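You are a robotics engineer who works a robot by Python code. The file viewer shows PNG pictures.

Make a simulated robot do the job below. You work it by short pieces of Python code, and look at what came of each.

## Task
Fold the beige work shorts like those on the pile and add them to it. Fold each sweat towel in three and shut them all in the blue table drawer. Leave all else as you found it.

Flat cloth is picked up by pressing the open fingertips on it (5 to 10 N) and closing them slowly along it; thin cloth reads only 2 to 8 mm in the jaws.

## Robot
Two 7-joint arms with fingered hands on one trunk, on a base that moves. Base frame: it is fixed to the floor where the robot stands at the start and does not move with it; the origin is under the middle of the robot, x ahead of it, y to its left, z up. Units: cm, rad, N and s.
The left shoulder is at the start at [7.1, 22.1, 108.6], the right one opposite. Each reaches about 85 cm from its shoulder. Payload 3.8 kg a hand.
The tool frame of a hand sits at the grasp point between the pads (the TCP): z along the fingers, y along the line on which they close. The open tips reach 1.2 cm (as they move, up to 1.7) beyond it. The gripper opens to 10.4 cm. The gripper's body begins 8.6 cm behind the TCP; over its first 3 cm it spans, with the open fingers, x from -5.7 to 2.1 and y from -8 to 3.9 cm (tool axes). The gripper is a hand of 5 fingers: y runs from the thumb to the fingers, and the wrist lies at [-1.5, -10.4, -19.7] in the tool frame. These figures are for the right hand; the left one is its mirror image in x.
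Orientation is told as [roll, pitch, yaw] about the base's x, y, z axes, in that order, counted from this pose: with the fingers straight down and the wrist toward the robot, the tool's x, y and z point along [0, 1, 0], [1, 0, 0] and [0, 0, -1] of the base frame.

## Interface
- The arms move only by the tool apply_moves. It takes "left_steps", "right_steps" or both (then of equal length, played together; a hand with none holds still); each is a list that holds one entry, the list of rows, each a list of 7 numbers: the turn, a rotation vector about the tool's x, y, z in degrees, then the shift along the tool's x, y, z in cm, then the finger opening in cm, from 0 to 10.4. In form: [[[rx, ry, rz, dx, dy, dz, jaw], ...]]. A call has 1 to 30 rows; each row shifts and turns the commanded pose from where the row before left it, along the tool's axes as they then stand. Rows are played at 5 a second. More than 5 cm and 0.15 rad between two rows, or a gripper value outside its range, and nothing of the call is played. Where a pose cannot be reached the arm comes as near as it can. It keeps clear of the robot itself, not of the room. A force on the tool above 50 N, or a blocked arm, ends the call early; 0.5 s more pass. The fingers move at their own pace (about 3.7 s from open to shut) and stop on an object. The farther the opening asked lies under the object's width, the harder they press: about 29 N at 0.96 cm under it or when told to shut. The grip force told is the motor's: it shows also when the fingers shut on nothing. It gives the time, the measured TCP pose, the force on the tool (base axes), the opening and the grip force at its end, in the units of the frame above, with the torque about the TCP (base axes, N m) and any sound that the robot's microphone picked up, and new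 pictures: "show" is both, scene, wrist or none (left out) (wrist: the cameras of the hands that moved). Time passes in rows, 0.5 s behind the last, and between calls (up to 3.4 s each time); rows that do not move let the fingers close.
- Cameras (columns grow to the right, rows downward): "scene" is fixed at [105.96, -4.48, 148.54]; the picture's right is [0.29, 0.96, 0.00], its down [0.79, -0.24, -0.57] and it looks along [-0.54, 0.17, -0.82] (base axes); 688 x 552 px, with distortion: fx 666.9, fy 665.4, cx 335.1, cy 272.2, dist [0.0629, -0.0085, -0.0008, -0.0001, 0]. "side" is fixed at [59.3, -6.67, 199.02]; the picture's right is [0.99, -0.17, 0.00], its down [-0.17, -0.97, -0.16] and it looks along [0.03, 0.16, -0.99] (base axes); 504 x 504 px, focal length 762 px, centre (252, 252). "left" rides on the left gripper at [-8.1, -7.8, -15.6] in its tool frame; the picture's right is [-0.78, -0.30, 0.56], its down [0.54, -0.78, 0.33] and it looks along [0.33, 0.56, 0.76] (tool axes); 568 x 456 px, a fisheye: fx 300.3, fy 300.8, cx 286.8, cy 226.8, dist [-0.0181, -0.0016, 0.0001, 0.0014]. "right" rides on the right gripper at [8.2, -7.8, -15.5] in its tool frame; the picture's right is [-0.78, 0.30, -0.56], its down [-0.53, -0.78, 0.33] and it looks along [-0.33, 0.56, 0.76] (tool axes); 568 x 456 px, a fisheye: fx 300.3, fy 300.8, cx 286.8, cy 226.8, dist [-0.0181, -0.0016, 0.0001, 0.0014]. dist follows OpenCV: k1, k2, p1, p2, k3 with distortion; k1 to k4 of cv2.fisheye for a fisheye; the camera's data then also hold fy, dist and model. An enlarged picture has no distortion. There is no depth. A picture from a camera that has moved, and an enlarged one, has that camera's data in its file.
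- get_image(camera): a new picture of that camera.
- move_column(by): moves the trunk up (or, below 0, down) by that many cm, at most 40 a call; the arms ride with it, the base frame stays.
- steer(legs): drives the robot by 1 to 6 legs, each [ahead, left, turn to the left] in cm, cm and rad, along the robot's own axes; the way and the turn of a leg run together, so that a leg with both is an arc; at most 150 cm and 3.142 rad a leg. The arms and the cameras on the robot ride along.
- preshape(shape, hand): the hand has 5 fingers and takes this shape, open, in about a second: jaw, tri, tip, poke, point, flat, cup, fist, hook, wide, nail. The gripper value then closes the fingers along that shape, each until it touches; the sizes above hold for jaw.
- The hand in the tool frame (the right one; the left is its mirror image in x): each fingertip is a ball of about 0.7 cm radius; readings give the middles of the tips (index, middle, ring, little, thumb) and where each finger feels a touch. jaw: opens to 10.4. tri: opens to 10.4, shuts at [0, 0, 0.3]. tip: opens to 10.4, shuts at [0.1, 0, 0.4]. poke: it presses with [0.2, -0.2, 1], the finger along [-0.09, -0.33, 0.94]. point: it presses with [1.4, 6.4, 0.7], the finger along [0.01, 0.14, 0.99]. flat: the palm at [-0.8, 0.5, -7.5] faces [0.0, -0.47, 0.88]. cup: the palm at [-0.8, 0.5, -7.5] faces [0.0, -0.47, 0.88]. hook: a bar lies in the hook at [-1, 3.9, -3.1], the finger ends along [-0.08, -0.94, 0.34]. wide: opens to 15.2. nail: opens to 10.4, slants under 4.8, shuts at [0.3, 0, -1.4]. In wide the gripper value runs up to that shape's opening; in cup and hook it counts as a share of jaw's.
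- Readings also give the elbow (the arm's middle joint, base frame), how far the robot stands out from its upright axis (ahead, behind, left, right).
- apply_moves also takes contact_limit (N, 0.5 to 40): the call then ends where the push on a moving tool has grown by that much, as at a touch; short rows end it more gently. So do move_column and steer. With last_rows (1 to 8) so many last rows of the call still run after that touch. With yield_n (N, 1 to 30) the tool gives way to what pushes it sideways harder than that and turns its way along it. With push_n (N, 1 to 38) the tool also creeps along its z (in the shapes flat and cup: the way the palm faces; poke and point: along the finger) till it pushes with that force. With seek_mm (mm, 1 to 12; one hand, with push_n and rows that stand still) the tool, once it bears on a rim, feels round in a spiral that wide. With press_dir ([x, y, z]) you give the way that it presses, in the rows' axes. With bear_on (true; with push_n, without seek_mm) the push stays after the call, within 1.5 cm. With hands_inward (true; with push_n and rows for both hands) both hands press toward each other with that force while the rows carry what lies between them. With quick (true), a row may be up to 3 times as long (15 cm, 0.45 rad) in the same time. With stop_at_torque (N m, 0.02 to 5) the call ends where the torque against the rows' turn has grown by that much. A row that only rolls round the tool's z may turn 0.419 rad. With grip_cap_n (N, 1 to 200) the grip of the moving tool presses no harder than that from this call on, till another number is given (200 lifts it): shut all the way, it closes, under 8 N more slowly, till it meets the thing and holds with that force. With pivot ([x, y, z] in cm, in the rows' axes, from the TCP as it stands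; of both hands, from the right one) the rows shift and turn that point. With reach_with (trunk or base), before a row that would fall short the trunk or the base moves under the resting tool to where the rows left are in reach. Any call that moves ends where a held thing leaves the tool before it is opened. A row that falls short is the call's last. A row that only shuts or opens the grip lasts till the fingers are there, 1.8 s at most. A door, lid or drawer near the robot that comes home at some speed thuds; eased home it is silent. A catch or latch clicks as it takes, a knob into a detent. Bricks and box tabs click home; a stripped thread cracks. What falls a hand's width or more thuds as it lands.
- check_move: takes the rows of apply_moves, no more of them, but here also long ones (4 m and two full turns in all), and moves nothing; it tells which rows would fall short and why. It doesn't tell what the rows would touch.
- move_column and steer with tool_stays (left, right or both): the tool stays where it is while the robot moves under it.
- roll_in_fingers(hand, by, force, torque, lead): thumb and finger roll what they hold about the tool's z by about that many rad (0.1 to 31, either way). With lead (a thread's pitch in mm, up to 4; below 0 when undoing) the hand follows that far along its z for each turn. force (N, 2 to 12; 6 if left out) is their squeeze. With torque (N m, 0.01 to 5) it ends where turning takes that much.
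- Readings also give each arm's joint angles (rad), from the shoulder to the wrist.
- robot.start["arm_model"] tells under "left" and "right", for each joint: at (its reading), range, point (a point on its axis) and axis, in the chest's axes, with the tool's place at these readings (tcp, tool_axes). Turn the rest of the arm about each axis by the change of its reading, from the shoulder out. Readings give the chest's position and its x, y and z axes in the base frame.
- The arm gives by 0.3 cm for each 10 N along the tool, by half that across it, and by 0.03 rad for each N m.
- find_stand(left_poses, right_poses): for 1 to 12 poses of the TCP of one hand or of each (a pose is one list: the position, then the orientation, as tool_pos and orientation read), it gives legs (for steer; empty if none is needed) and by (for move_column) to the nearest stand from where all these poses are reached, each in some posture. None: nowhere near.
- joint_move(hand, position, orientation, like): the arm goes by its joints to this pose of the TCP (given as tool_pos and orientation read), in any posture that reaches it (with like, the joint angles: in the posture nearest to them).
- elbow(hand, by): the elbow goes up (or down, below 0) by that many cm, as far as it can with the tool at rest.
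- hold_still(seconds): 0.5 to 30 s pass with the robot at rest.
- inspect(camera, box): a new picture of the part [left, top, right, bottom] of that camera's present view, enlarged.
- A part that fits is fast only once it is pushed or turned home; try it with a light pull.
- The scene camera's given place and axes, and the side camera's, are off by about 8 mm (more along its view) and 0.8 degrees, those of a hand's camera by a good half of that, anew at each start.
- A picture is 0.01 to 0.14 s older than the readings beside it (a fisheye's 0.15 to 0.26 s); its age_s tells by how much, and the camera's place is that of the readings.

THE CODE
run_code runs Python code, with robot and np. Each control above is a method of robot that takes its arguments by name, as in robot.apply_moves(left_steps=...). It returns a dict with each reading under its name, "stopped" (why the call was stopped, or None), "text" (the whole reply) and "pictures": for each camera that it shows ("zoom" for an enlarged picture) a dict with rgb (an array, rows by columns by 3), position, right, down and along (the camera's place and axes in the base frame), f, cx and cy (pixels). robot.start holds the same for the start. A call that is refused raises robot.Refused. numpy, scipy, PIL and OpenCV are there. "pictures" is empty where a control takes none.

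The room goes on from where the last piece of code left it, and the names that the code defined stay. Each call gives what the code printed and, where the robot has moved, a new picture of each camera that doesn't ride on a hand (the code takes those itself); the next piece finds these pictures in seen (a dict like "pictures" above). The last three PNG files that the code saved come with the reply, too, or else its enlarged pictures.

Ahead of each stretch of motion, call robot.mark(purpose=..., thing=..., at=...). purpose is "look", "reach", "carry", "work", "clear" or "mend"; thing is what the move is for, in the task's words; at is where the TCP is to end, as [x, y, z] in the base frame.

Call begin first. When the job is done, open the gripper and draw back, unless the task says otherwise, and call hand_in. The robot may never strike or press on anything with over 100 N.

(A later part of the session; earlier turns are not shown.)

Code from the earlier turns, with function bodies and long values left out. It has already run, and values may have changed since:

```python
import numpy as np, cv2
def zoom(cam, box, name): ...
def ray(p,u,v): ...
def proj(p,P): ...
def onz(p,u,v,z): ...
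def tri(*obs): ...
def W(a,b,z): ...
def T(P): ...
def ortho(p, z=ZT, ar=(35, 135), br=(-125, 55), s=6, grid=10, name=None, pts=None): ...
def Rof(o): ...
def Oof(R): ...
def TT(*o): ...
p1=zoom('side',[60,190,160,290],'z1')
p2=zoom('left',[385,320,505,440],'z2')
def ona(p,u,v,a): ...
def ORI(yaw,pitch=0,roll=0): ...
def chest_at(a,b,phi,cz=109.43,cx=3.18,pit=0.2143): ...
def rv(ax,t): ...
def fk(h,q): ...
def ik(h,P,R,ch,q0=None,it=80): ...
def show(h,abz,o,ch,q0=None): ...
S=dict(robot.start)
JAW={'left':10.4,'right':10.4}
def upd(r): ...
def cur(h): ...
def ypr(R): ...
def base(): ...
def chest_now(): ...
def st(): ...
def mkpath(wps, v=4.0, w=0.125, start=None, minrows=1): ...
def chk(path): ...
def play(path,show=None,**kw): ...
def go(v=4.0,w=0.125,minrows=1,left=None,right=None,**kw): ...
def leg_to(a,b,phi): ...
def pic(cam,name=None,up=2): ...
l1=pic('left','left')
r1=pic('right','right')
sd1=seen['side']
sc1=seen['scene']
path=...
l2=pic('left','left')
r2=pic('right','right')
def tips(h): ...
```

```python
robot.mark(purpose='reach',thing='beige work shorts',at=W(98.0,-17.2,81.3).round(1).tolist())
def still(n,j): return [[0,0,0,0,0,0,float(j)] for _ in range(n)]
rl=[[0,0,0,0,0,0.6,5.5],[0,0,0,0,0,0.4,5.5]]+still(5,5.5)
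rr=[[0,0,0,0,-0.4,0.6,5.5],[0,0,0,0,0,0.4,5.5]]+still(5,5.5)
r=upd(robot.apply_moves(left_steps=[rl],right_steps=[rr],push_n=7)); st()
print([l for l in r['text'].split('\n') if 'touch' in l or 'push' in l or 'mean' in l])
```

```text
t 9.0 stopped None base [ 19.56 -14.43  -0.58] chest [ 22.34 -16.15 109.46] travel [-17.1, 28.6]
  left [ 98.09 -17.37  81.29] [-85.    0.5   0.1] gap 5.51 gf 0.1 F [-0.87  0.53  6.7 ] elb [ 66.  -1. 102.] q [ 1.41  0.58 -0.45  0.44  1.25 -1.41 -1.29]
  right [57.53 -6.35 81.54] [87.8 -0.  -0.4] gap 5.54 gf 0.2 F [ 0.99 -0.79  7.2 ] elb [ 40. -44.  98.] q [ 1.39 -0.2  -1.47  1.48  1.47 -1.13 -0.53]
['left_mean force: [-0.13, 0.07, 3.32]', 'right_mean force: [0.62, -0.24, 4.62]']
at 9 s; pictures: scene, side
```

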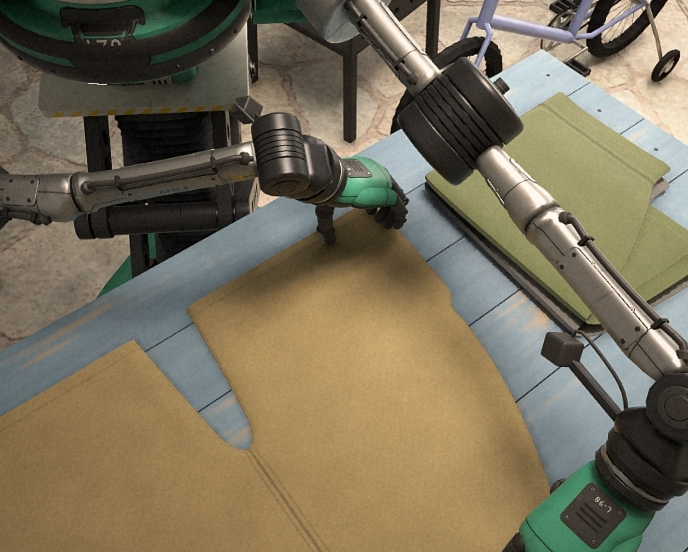

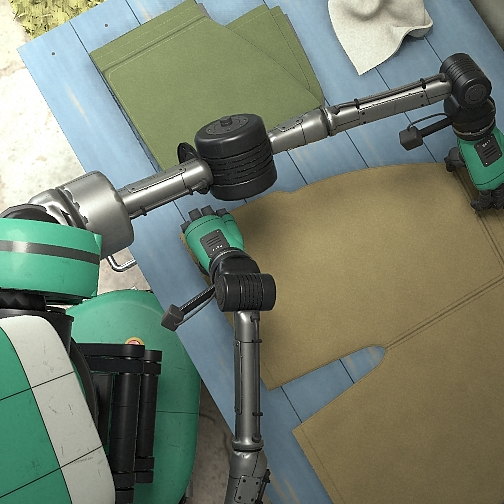

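```python
def closing(j0,n=None,tail=3):
    n=n or int(np.ceil(j0/0.45))
    return [[0,0,0,0,0,0,float(j)] for j in np.linspace(j0,0,n+1)[1:]]+still(tail,0)
c=closing(5.5)
r=upd(robot.apply_moves(left_steps=[c],right_steps=[c],push_n=7)); JAW.update(left=0,right=0); st()
print(r['text'])
za=zoom('left',[220,200,400,380],'z1'); zb=zoom('right',[180,180,380,380],'z2')
```

```text
t 14.3 stopped None base [ 19.56 -14.43  -0.58] chest [ 22.35 -16.18 109.45] travel [-17.1, 28.6]
  left [ 98.05 -17.41  81.25] [-85.    0.4   0.1] gap 1.13 gf 28.9 F [ 0.52 -0.62  5.4 ] elb [ 66.  -1. 102.] q [ 1.4   0.58 -0.45  0.46  1.25 -1.41 -1.28]
  right [57.42 -6.29 81.44] [88.   0.2 -0.3] gap 0.7 gf 28.9 F [-1.3  -0.05  8.  ] elb [ 40. -44.  98.] q [ 1.38 -0.19 -1.47  1.48  1.47 -1.13 -0.53]
time_s: 14.3
left_tool_pos: [98.0, 17.66, 81.25]
left_orientation: [0.002, -0.007, -1.129]
left_ft_force: [0.7, -0.4, 5.4]
left_mean force: [0.25, -1.61, 6.84]
left_ft_torque: [-0.08, -0.09, 0.0]
left_finger_gap: 1.13
left_finger_force: 28.9
left_shape: jaw
left_fingertips: [[-0.76, 1.36, 0.26], [1.07, 1.48, 0.36], [2.79, 1.05, 0.04], [4.28, 1.13, -1.26], [-0.17, -0.27, -0.02]]
left_joint angles: [1.401, 0.578, -0.447, 0.456, 1.246, -1.412, -1.279]
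left_elbow: [62.39, 22.4, 101.7]
right_tool_pos: [56.04, 14.01, 81.44]
right_orientation: [-0.005, -0.004, 1.89]
right_ft_force: [-1.2, -0.5, 8.0]
right_mean force: [0.29, 0.5, 6.78]
right_ft_torque: [0.07, 0.01, 0.01]
right_finger_gap: 0.7
right_finger_force: 28.9
right_shape: jaw
right_fingertips: [[0.46, 1.15, 0.27], [-1.19, 1.21, 0.28], [-2.8, 0.82, -0.01], [-4.18, 0.89, -1.24], [-0.28, 0.12, -0.25]]
right_joint angles: [1.381, -0.194, -1.47, 1.485, 1.47, -1.133, -0.534]
right_elbow: [52.69, -27.31, 97.92]
left joints allow a turn about the tool's z of: [0.0, -2.443]
right joints allow a turn about the tool's z of: [1.571, -0.524]
trunk travel left (down, up): [-17.1, 28.6]
robot x, y, heading: [23.35, -6.75, -0.222]
stands out: [74.0, 37.0, 55.0, 34.0]
chest position: [26.57, -7.43, 109.45]
chest axes: [[0.9529, -0.2176, -0.2112], [0.2228, 0.9749, 0.0008], [0.2057, -0.0478, 0.9774]]
at 14 s; pictures: scene, side, z1.png, z2.png
```

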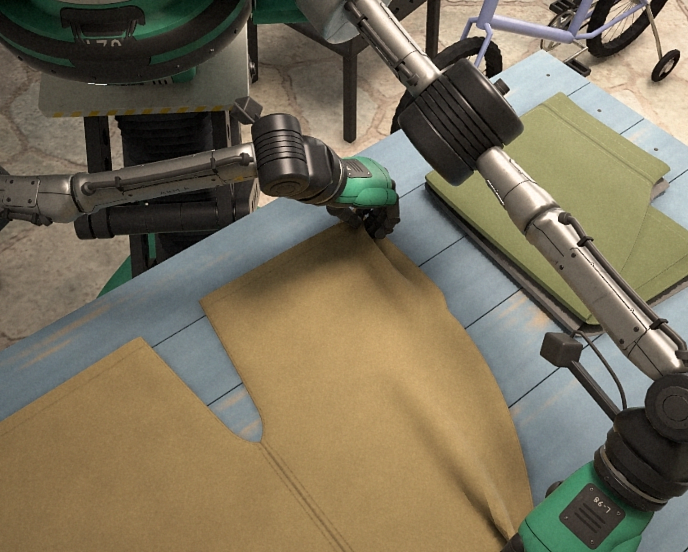

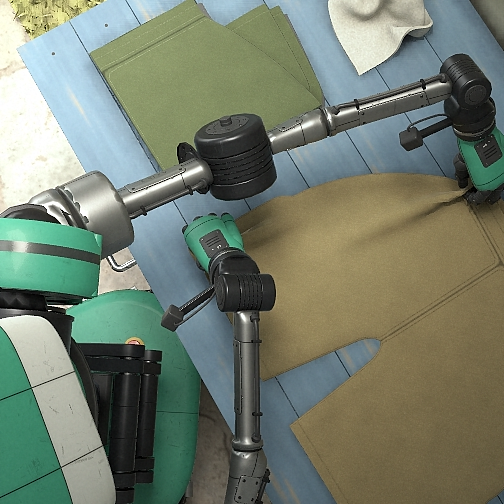

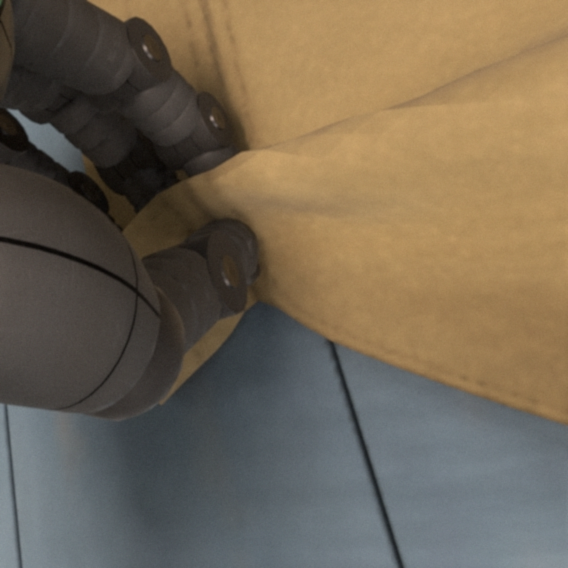

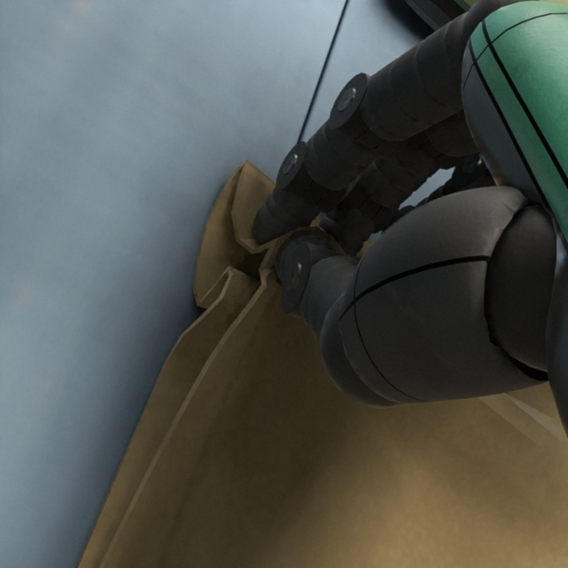

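```python
sdx=seen['side']
print([T(onz(sdx,*uv,80.4)) for uv in [(380,341),(500,262),(290,424)]])
path=mkpath({'left':[((98,-18.8,85),(-84,0,0),0),((97.8,-23,89.3),(-82,-5,3),0)],
             'right':[((57.6,-10,88.5),(88,3,0),0),((58,-22,99),(85,15,0),0)]},v=2.5)
n,t=chk(path); print(n,t)
if t.startswith('every'):
    robot.mark(purpose='work',thing='beige work shorts',at=W(58,-54,84).round(1).tolist())
    play(path); st()
    l3=pic('left','left'); r3=pic('right','right')
```

```text
[array([ 73.3 , -31.83,  80.4 ]), array([ 96.16, -30.7 ,  80.4 ]), array([ 54.87, -35.71,  80.4 ])]
10 every row is in reach
left fingertips at the last pose, as now bent (base frame): [[99.7, 11.0, 88.4], [101.2, 11.7, 88.4], [102.6, 12.9, 88.9], [104.0, 13.4, 90.1], [99.4, 12.6, 88.8]]
right fingertips at the last pose, as now bent (base frame): [[61.4, 0.5, 98.7], [63.0, 1.0, 98.7], [64.6, 1.0, 98.9], [66.1, 1.2, 100.0], [62.5, -0.3, 98.9]]
t 17.0 stopped None base [ 19.57 -14.42  -0.58] chest [ 22.52 -16.09 109.46] travel [-17.1, 28.6]
  left [ 97.91 -22.85  88.77] [-82.1  -5.4   2.6] gap 0.7 gf 28.9 F [-0.5   0.08 -0.6 ] elb [ 67.  -3. 104.] q [ 1.53  0.51 -0.54  0.56  1.11 -1.47 -1.02]
  right [ 58.2  -22.    98.66] [85.  14.7  0.4] gap 0.38 gf 28.8 F [ 0.44  0.05 -0.7 ] elb [ 34. -57. 105.] q [ 1.61  0.29 -1.2   1.71  2.01 -1.2  -0.71]
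at 18 s; pictures: scene, side, left.png, right.png
```

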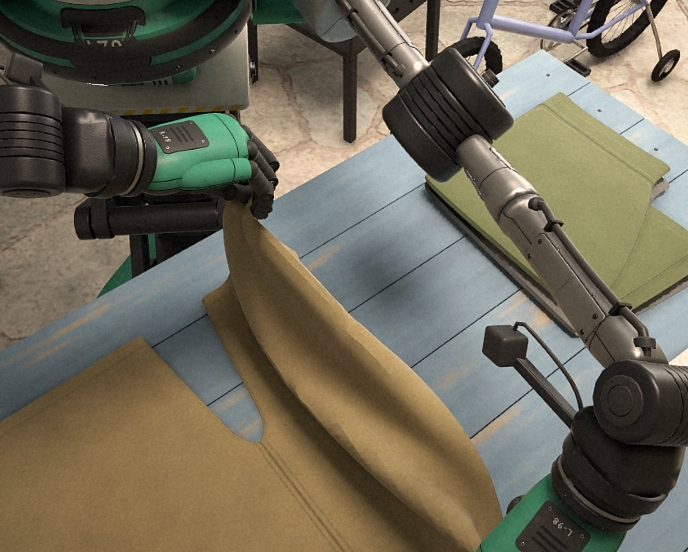

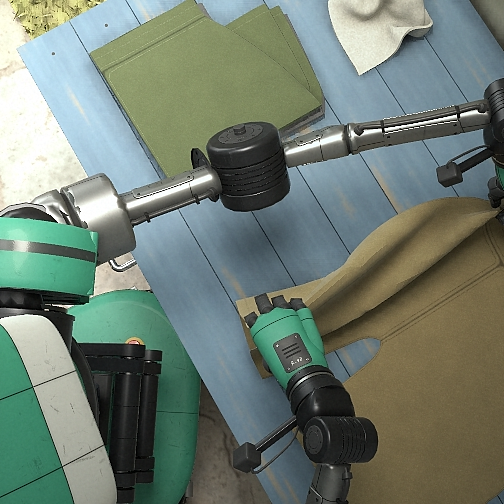

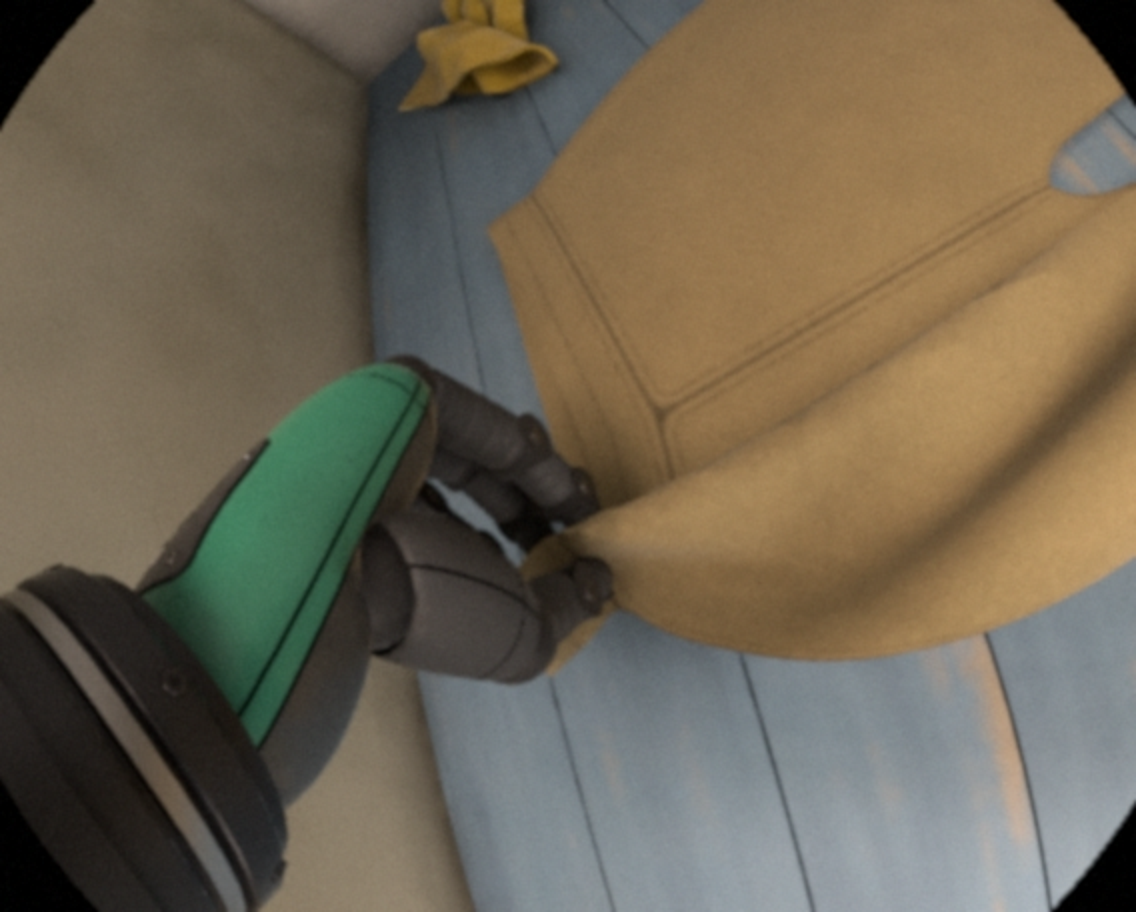

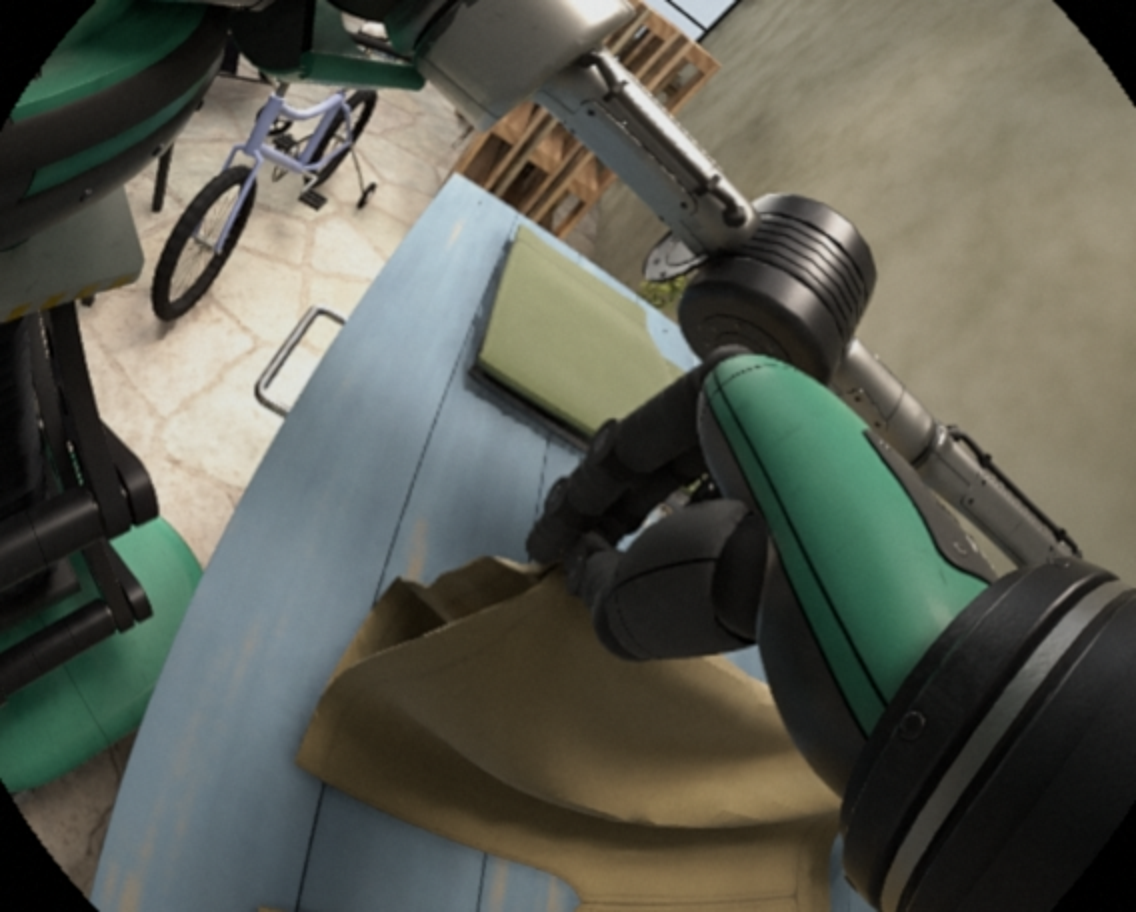

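```python
za=zoom('scene',[190,170,530,552],'z1'); zb=zoom('right',[130,230,400,456],'z2'); zc=zoom('left',[220,200,400,380],'z3')
```

```text
at 18 s; pictures: z1.png, z2.png, z3.png
```

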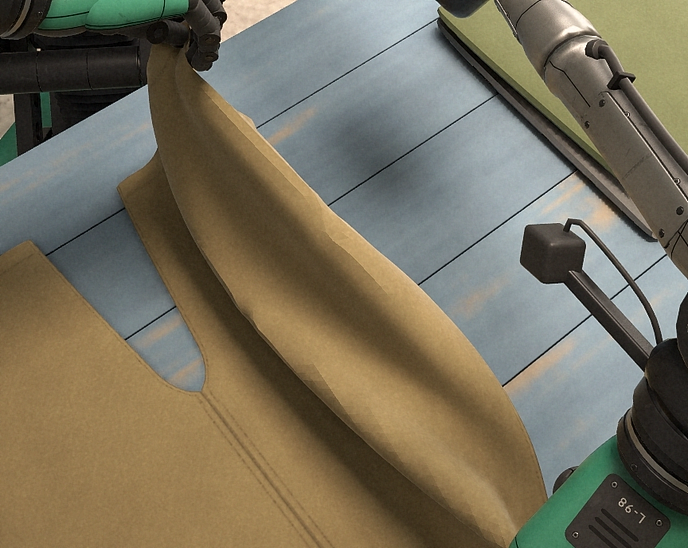

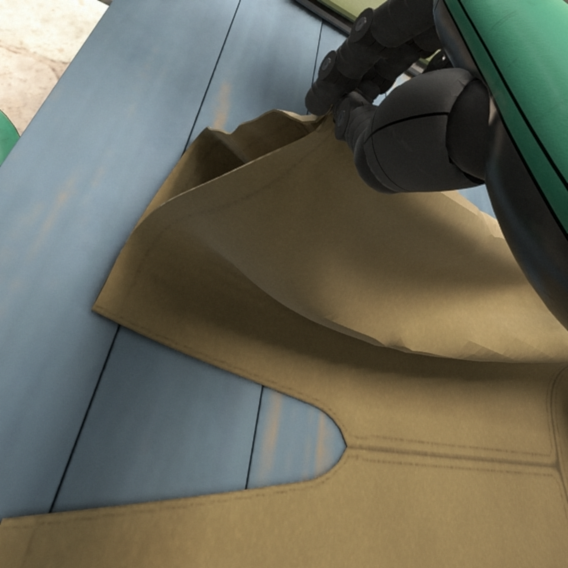

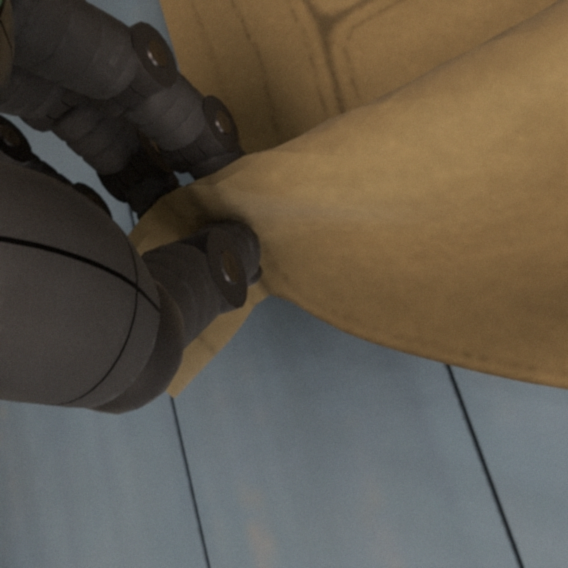

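```python
A=TT((za,120,188),(zb,95,310)); B=TT((za,158,150),(zb,160,208)); C=TT((za,152,55),(zb,325,122))
print(A,B,C, np.linalg.norm(A[0]-B[0]), np.linalg.norm(C[0]-B[0]), tips('right'))
print('crotch',TT((za,203,388),(zb,346,447)))
ch=chest_at(19.8,-38,-0.58)
for o in [(-75,-30,10),(-75,-40,15),(-80,-50,20)]: show('left',(98,-44,84),o,ch,S['left_joint angles'])
show('right',(57.5,-59,85),(85,40,0),ch,S['right_joint angles'])
zd=zoom('right',[225,245,315,335],'z1')
ze=zoom('scene',[205,165,295,255],'z2')
```

```text
(array([ 55.12, -27.78,  81.53]), [0.06, 0.06]) (array([ 55.74, -23.53,  84.71]), [0.51, 0.51]) (array([ 57.62, -23.26,  98.27]), [0.51, 0.51]) 5.344090193849647 13.692366486477056 [array([ 57.66, -21.41,  98.64]), array([ 59.54, -20.53,  98.55]), array([ 61.08, -21.53,  98.69]), array([ 62.62, -21.88,  99.98]), array([ 58.85, -21.6 ,  99.13])]
crotch (array([ 73.21, -31.8 ,  80.97]), [0.06, 0.06])
left (98, -44, 84) (-75, -30, 10) err 0.17 [ 1.67  0.29 -0.8   0.19  0.83 -1.4  -0.98] elbow [ 65. -34. 108.] wrist [ 96. -45. 106.] ext 62.3
left (98, -44, 84) (-75, -40, 15) err 0.85 [ 1.67  0.24 -0.89  0.19  0.74 -1.43 -0.97] elbow [ 65. -35. 107.] wrist [ 95. -49. 106.] ext 62.3
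left (98, -44, 84) (-80, -50, 20) err 0.99 [ 1.66  0.18 -0.99  0.19  0.67 -1.45 -1.07] elbow [ 64. -37. 107.] wrist [ 93. -52. 104.] ext 62.3
right (57.5, -59, 85) (85, 40, 0) err 0.00 [ 1.11  0.54 -1.05  1.47  2.32 -1.33 -1.46] elbow [ 24. -83.  93.] wrist [ 57. -80.  93.] ext 50.1
at 18 s; pictures: z1.png, z2.png
```

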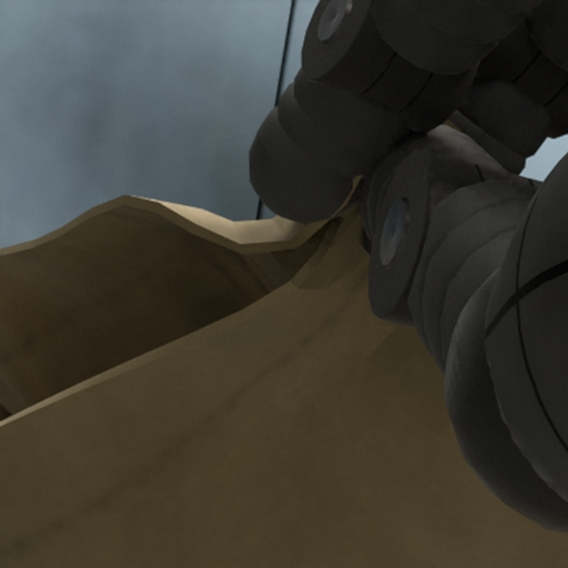

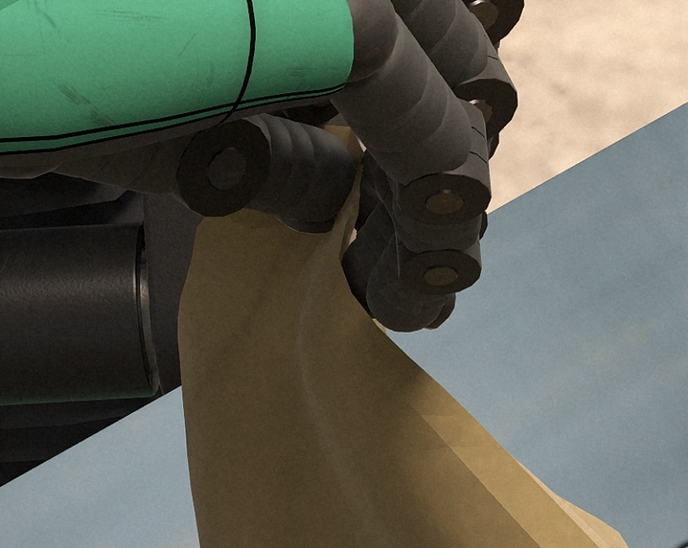

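```python
a0,b0,ph=base()
robot.mark(purpose='work',thing='beige work shorts',at=W(58,-54,85).round(1).tolist())
r=upd(robot.steer(legs=[leg_to(a0,b0-17,ph)])); st()
l3=pic('left','left'); r3=pic('right','right')
```

```text
t 20.1 stopped None base [ 20.01 -31.08  -0.58] chest [ 22.47 -33.18 109.49] travel [-17.1, 28.5]
  left [ 97.87 -39.76  88.79] [-81.9  -5.5   2.9] gap 0.68 gf 28.7 F [-0.32  0.01 -0.3 ] elb [ 67. -20. 104.] q [ 1.52  0.51 -0.54  0.58  1.11 -1.46 -1.01]
  right [ 58.21 -38.98  98.61] [85.1 14.7  0.4] gap 0.38 gf 28.9 F [ 0.35  0.08 -0.6 ] elb [ 35. -74. 105.] q [ 1.61  0.29 -1.2   1.7   2.01 -1.2  -0.71]
at 20 s; pictures: scene, side, left.png, right.png
```

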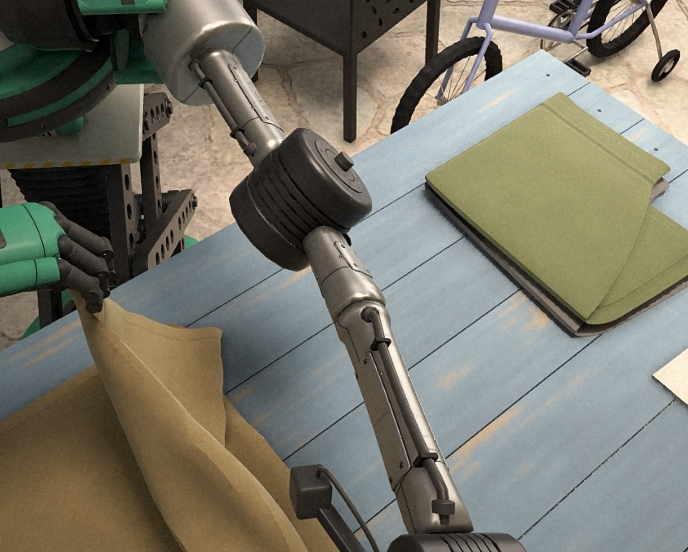

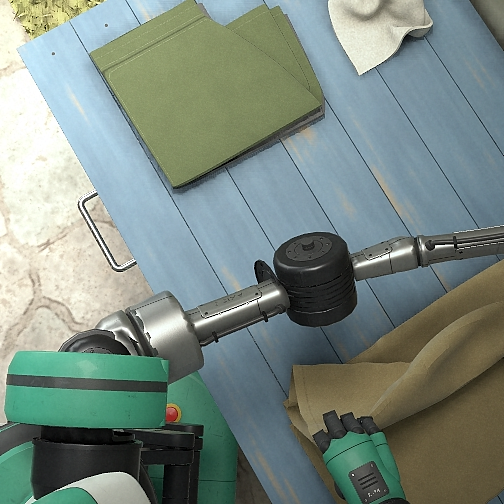

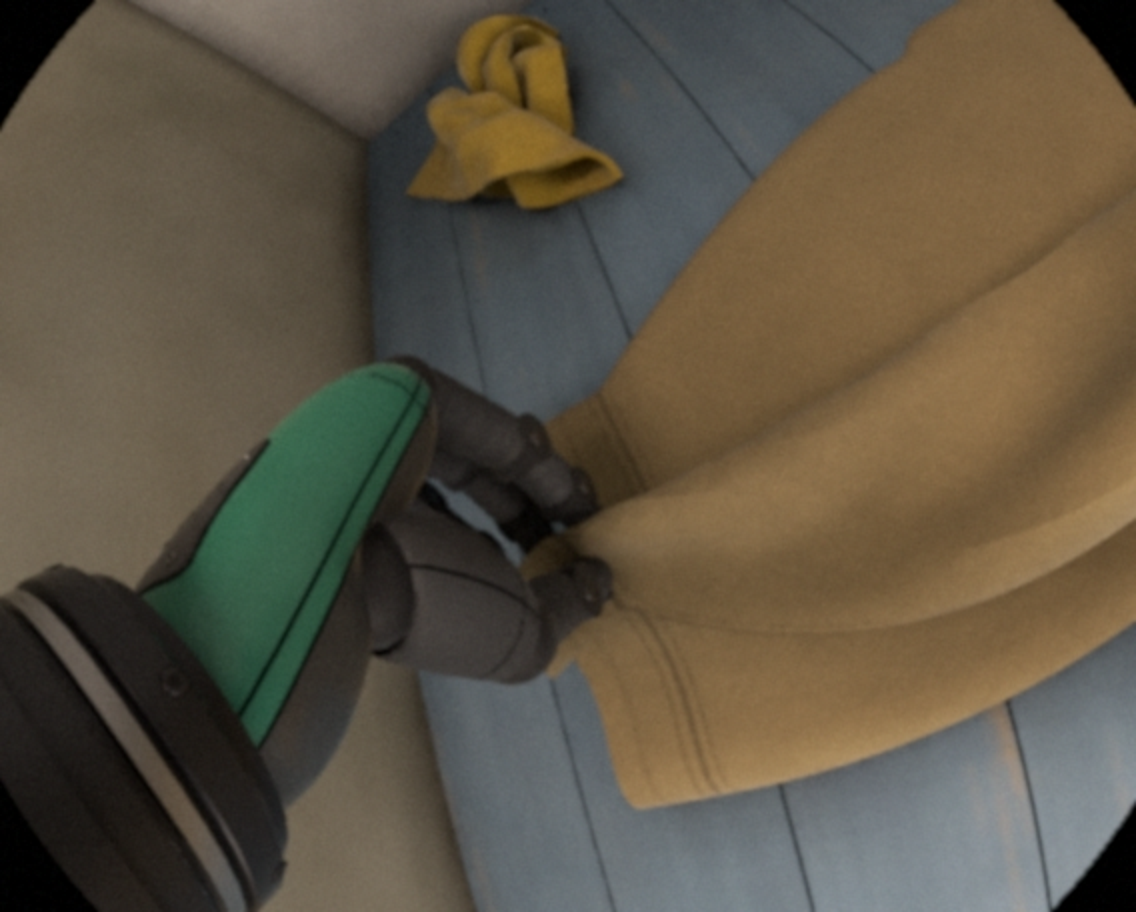

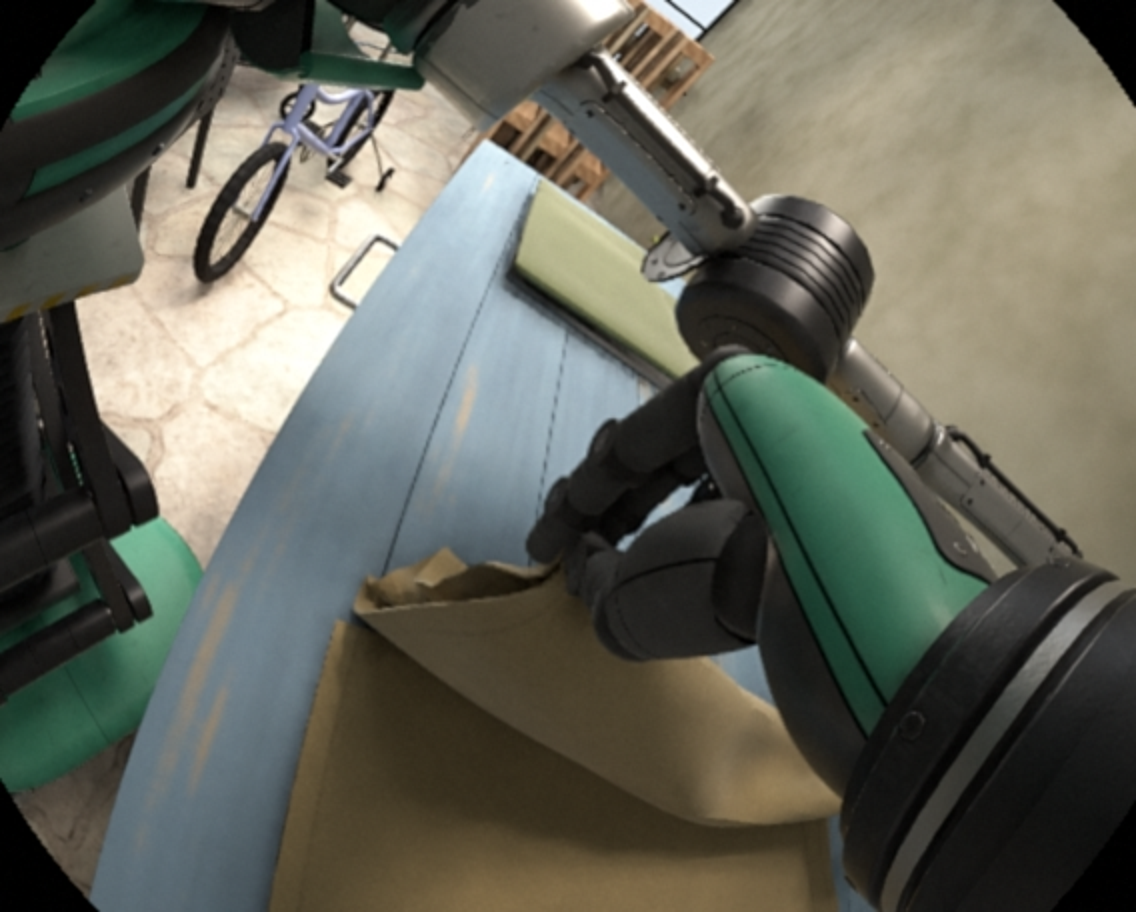

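```python
ortho(l3,80.7,ar=(50,110),br=(-75,-20),s=12,grid=5,name='o1',pts=tips('left'))
ortho(seen['side'],80.7,ar=(45,105),br=(-70,-15),s=12,grid=5,name='o2')
ortho(r3,80.7,ar=(45,105),br=(-70,-15),s=12,grid=5,name='o3')
```

```text
at 20 s; pictures: o1.png, o2.png, o3.png
```

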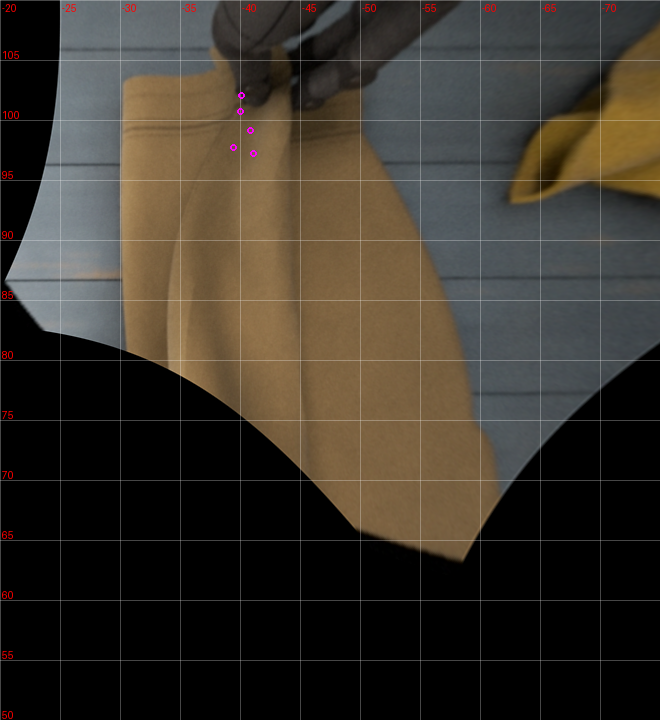

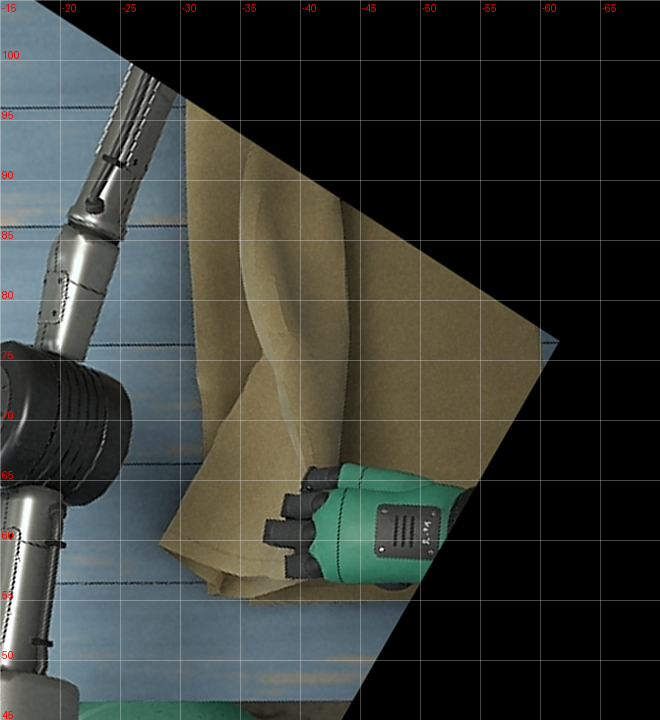

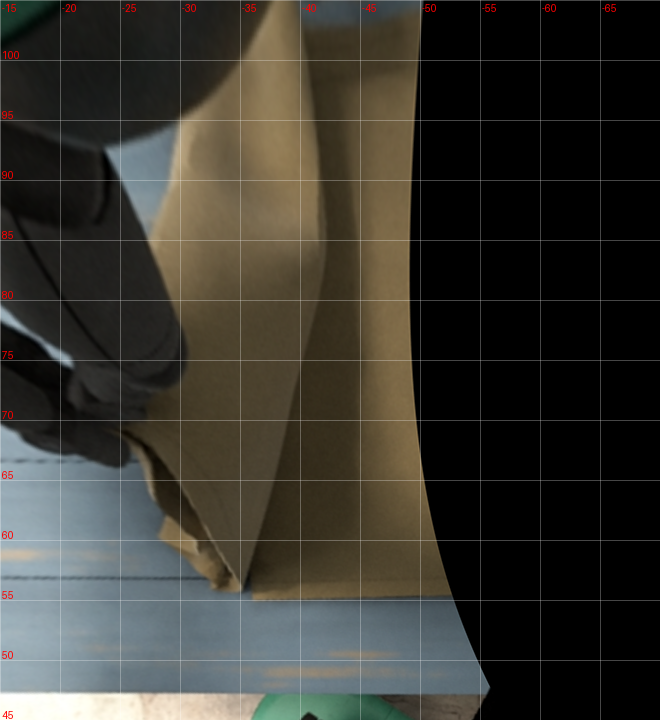

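```python
for o in [(-75,-10,12),(-72,-20,15),(-70,-15,18)]:
    path=mkpath({'left':[((97.9,-41,87),(-78,-8,7),0),((98,-42.3,83.8),o,0)],
             'right':[((57.8,-48.5,92.5),(86,25,0),0),((57.3,-55,84.2),(86,38,0),0)]},v=2.5)
    print(o,chk(path))
```

```text
(-75, -10, 12) (9, 'every row is in reach\nleft fingertips at the last pose, as now bent (base frame): [[106.7, -7.1, 83.1], [108.2, -6.1, 83.5], [109.3, -4.8, 84.2], [110.4, -4.5, 85.7], [106.2, -5.6, 83.8]]\nright fingertips at the last pose, as now bent (base frame): [[72.1, -31.4, 84.4], [73.6, -30.0, 84.8], [75.3, -30.4, 84.6], [77.0, -30.7, 85.7], [73.3, -31.3, 84.9]]')
(-72, -20, 15) (9, 'every row is in reach\nleft fingertips at the last pose, as now bent (base frame): [[106.7, -7.0, 82.8], [108.2, -6.0, 83.3], [109.3, -4.8, 84.2], [110.5, -4.6, 85.7], [106.2, -5.6, 83.8]]\nright fingertips at the last pose, as now bent (base frame): [[72.1, -31.4, 84.4], [73.6, -30.0, 84.8], [75.3, -30.4, 84.6], [77.0, -30.7, 85.7], [73.3, -31.3, 84.9]]')
(-70, -15, 18) (9, 'every row is in reach\nleft fingertips at the last pose, as now bent (base frame): [[106.8, -7.0, 82.9], [108.3, -5.9, 83.5], [109.2, -4.7, 84.4], [110.2, -4.5, 86.0], [106.2, -5.6, 83.8]]\nright fingertips at the last pose, as now bent (base frame): [[72.1, -31.4, 84.4], [73.6, -30.0, 84.8], [75.3, -30.4, 84.6], [77.0, -30.7, 85.7], [73.3, -31.3, 84.9]]')
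at 20 s; pictures: scene, side
```

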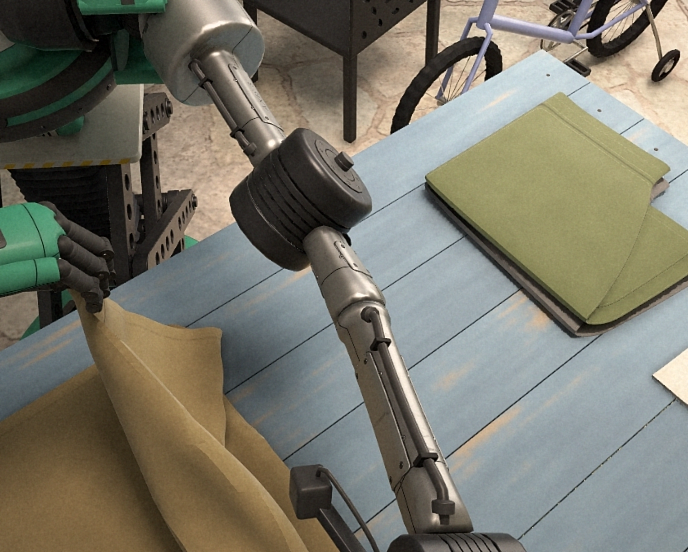

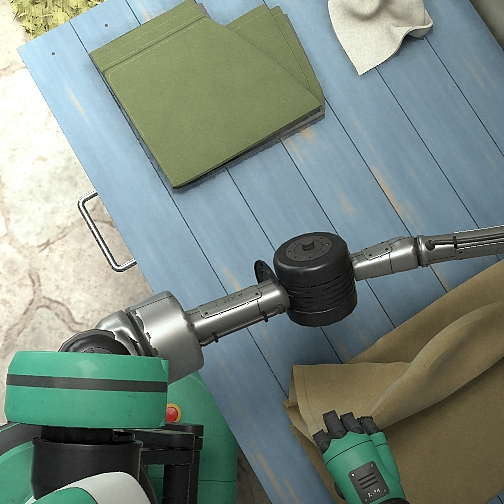

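```python
for o in [(-72,-35,20),(-72,-28,18),(-72,-20,15)]:
    path=mkpath({'left':[((97.9,-41,87),(-78,o[1]/2,9),0),((98,-42.3,84.0),o,0)],
             'right':[((57.8,-48.5,92.5),(86,25,0),0),((57.3,-55,84.4),(86,40,0),0)]},v=2.5)
    n,t=chk(path)
    if t.startswith('every'): break
print(o)
play(path); st()
l3=pic('left','left'); r3=pic('right','right')
```

```text
(-72, -28, 18)
t 23.0 stopped None base [ 20.   -31.07  -0.58] chest [ 22.46 -33.21 109.48] travel [-17.1, 28.5]
  left [ 97.99 -42.33  83.97] [-71.9 -28.   18.2] gap 0.65 gf 28.9 F [-0.77 -0.35 -0.2 ] elb [ 65. -27. 105.] q [ 1.58  0.29 -0.82  0.43  0.76 -1.36 -0.82]
  right [ 57.31 -55.03  84.42] [85.9 39.9  0.1] gap 0.38 gf 28.9 F [ 1.56  0.17 -0.3 ] elb [ 24. -77.  94.] q [ 1.11  0.56 -1.03  1.4   2.33 -1.41 -1.5 ]
at 23 s; pictures: scene, side, left.png, right.png
```

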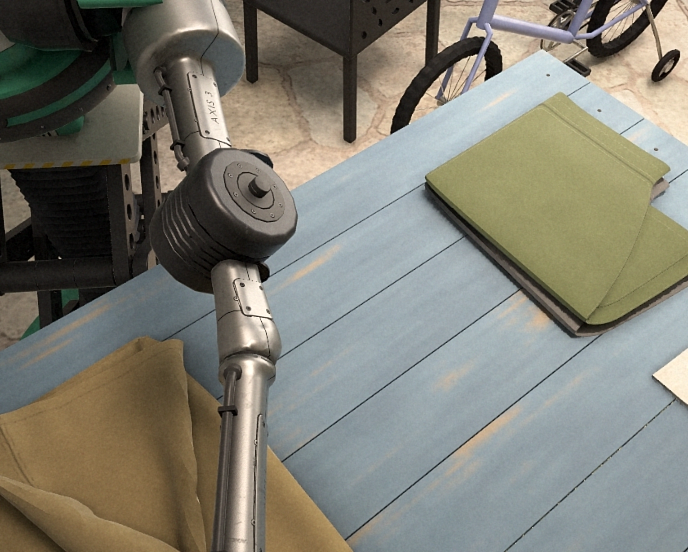

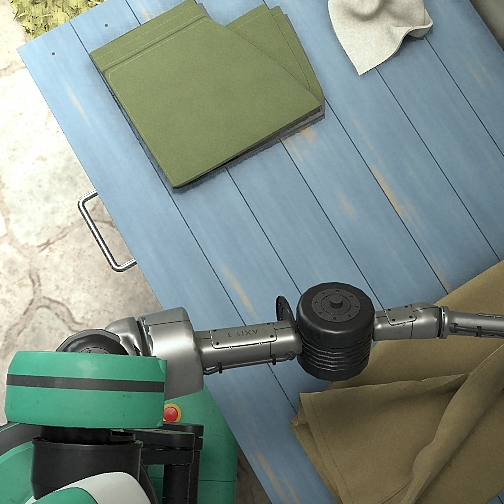

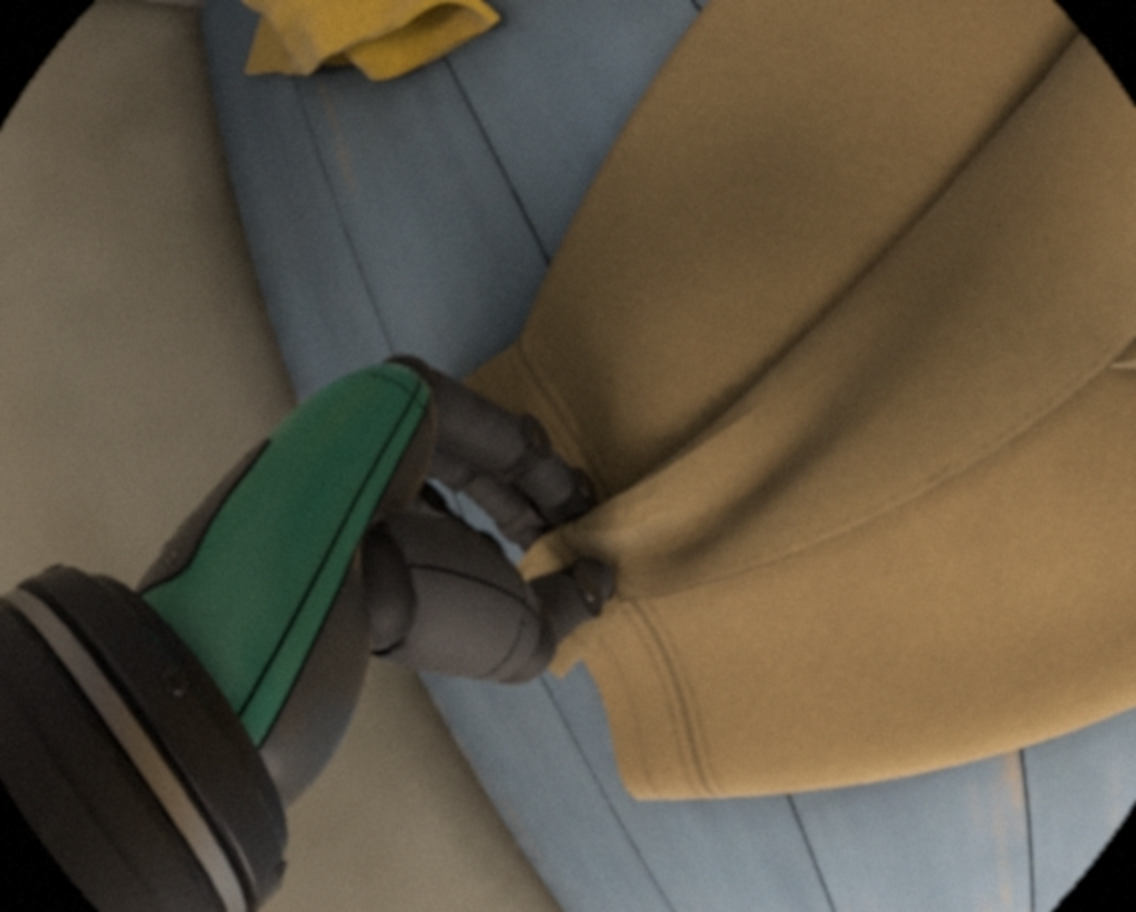

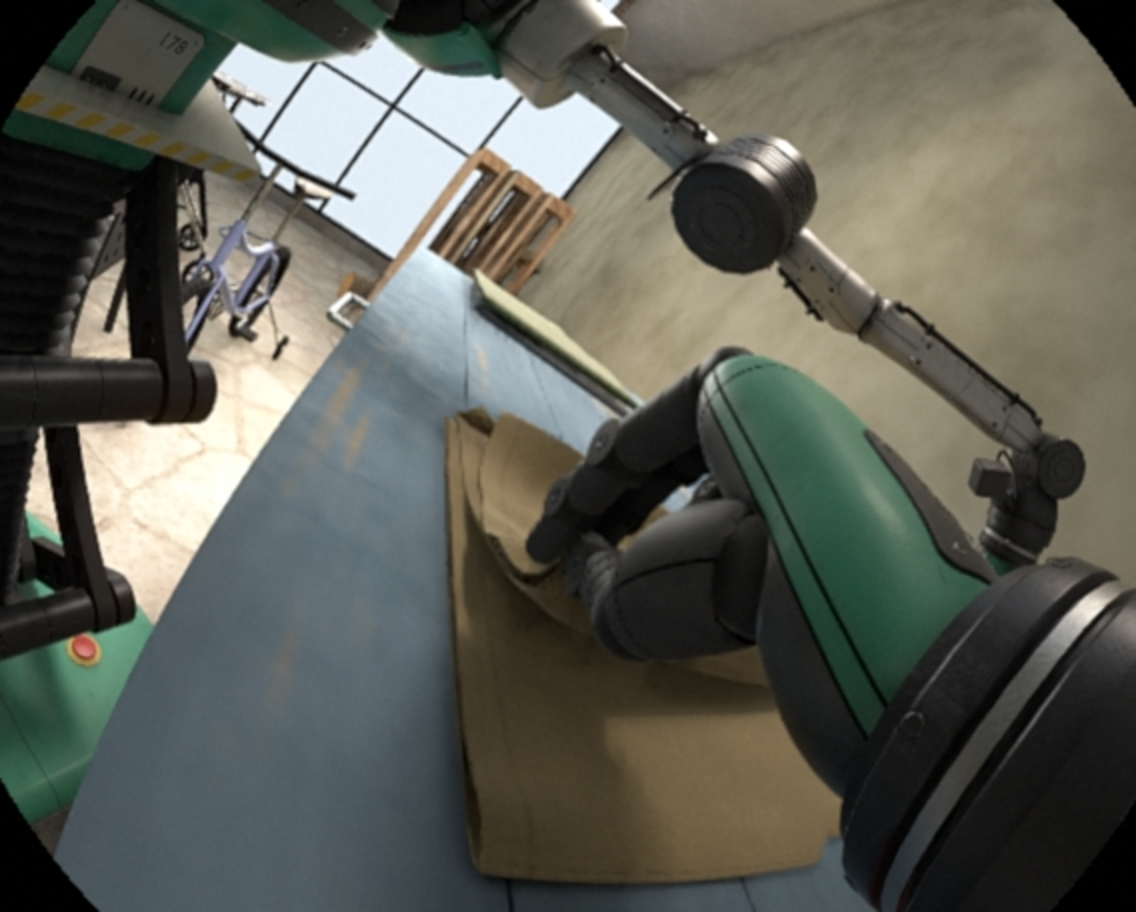

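```python
robot.mark(purpose='clear',thing='beige work shorts',at=W(57.3,-55.5,85).round(1).tolist())
go(left=[((98,-43.3,84.3),None,4.0)],right=[((57.3,-56,84.8),None,4.0)],minrows=7); st()
l3=pic('left','left'); r3=pic('right','right')
```

```text
t 25.0 stopped None base [ 20.   -31.08  -0.58] chest [ 22.46 -33.22 109.48] travel [-17.1, 28.5]
  left [ 97.94 -43.28  84.36] [-72.  -28.1  18.2] gap 3.92 gf 0.0 F [-0.16 -0.15 -0.4 ] elb [ 64. -29. 107.] q [ 1.64  0.22 -0.82  0.28  0.76 -1.32 -0.86]
  right [ 57.31 -56.04  84.79] [85.9 39.9  0.1] gap 3.56 gf 0.0 F [ 0.41 -0.04 -0.2 ] elb [ 24. -77.  94.] q [ 1.12  0.56 -1.02  1.38  2.34 -1.44 -1.5 ]
at 26 s; pictures: scene, side, left.png, right.png
```

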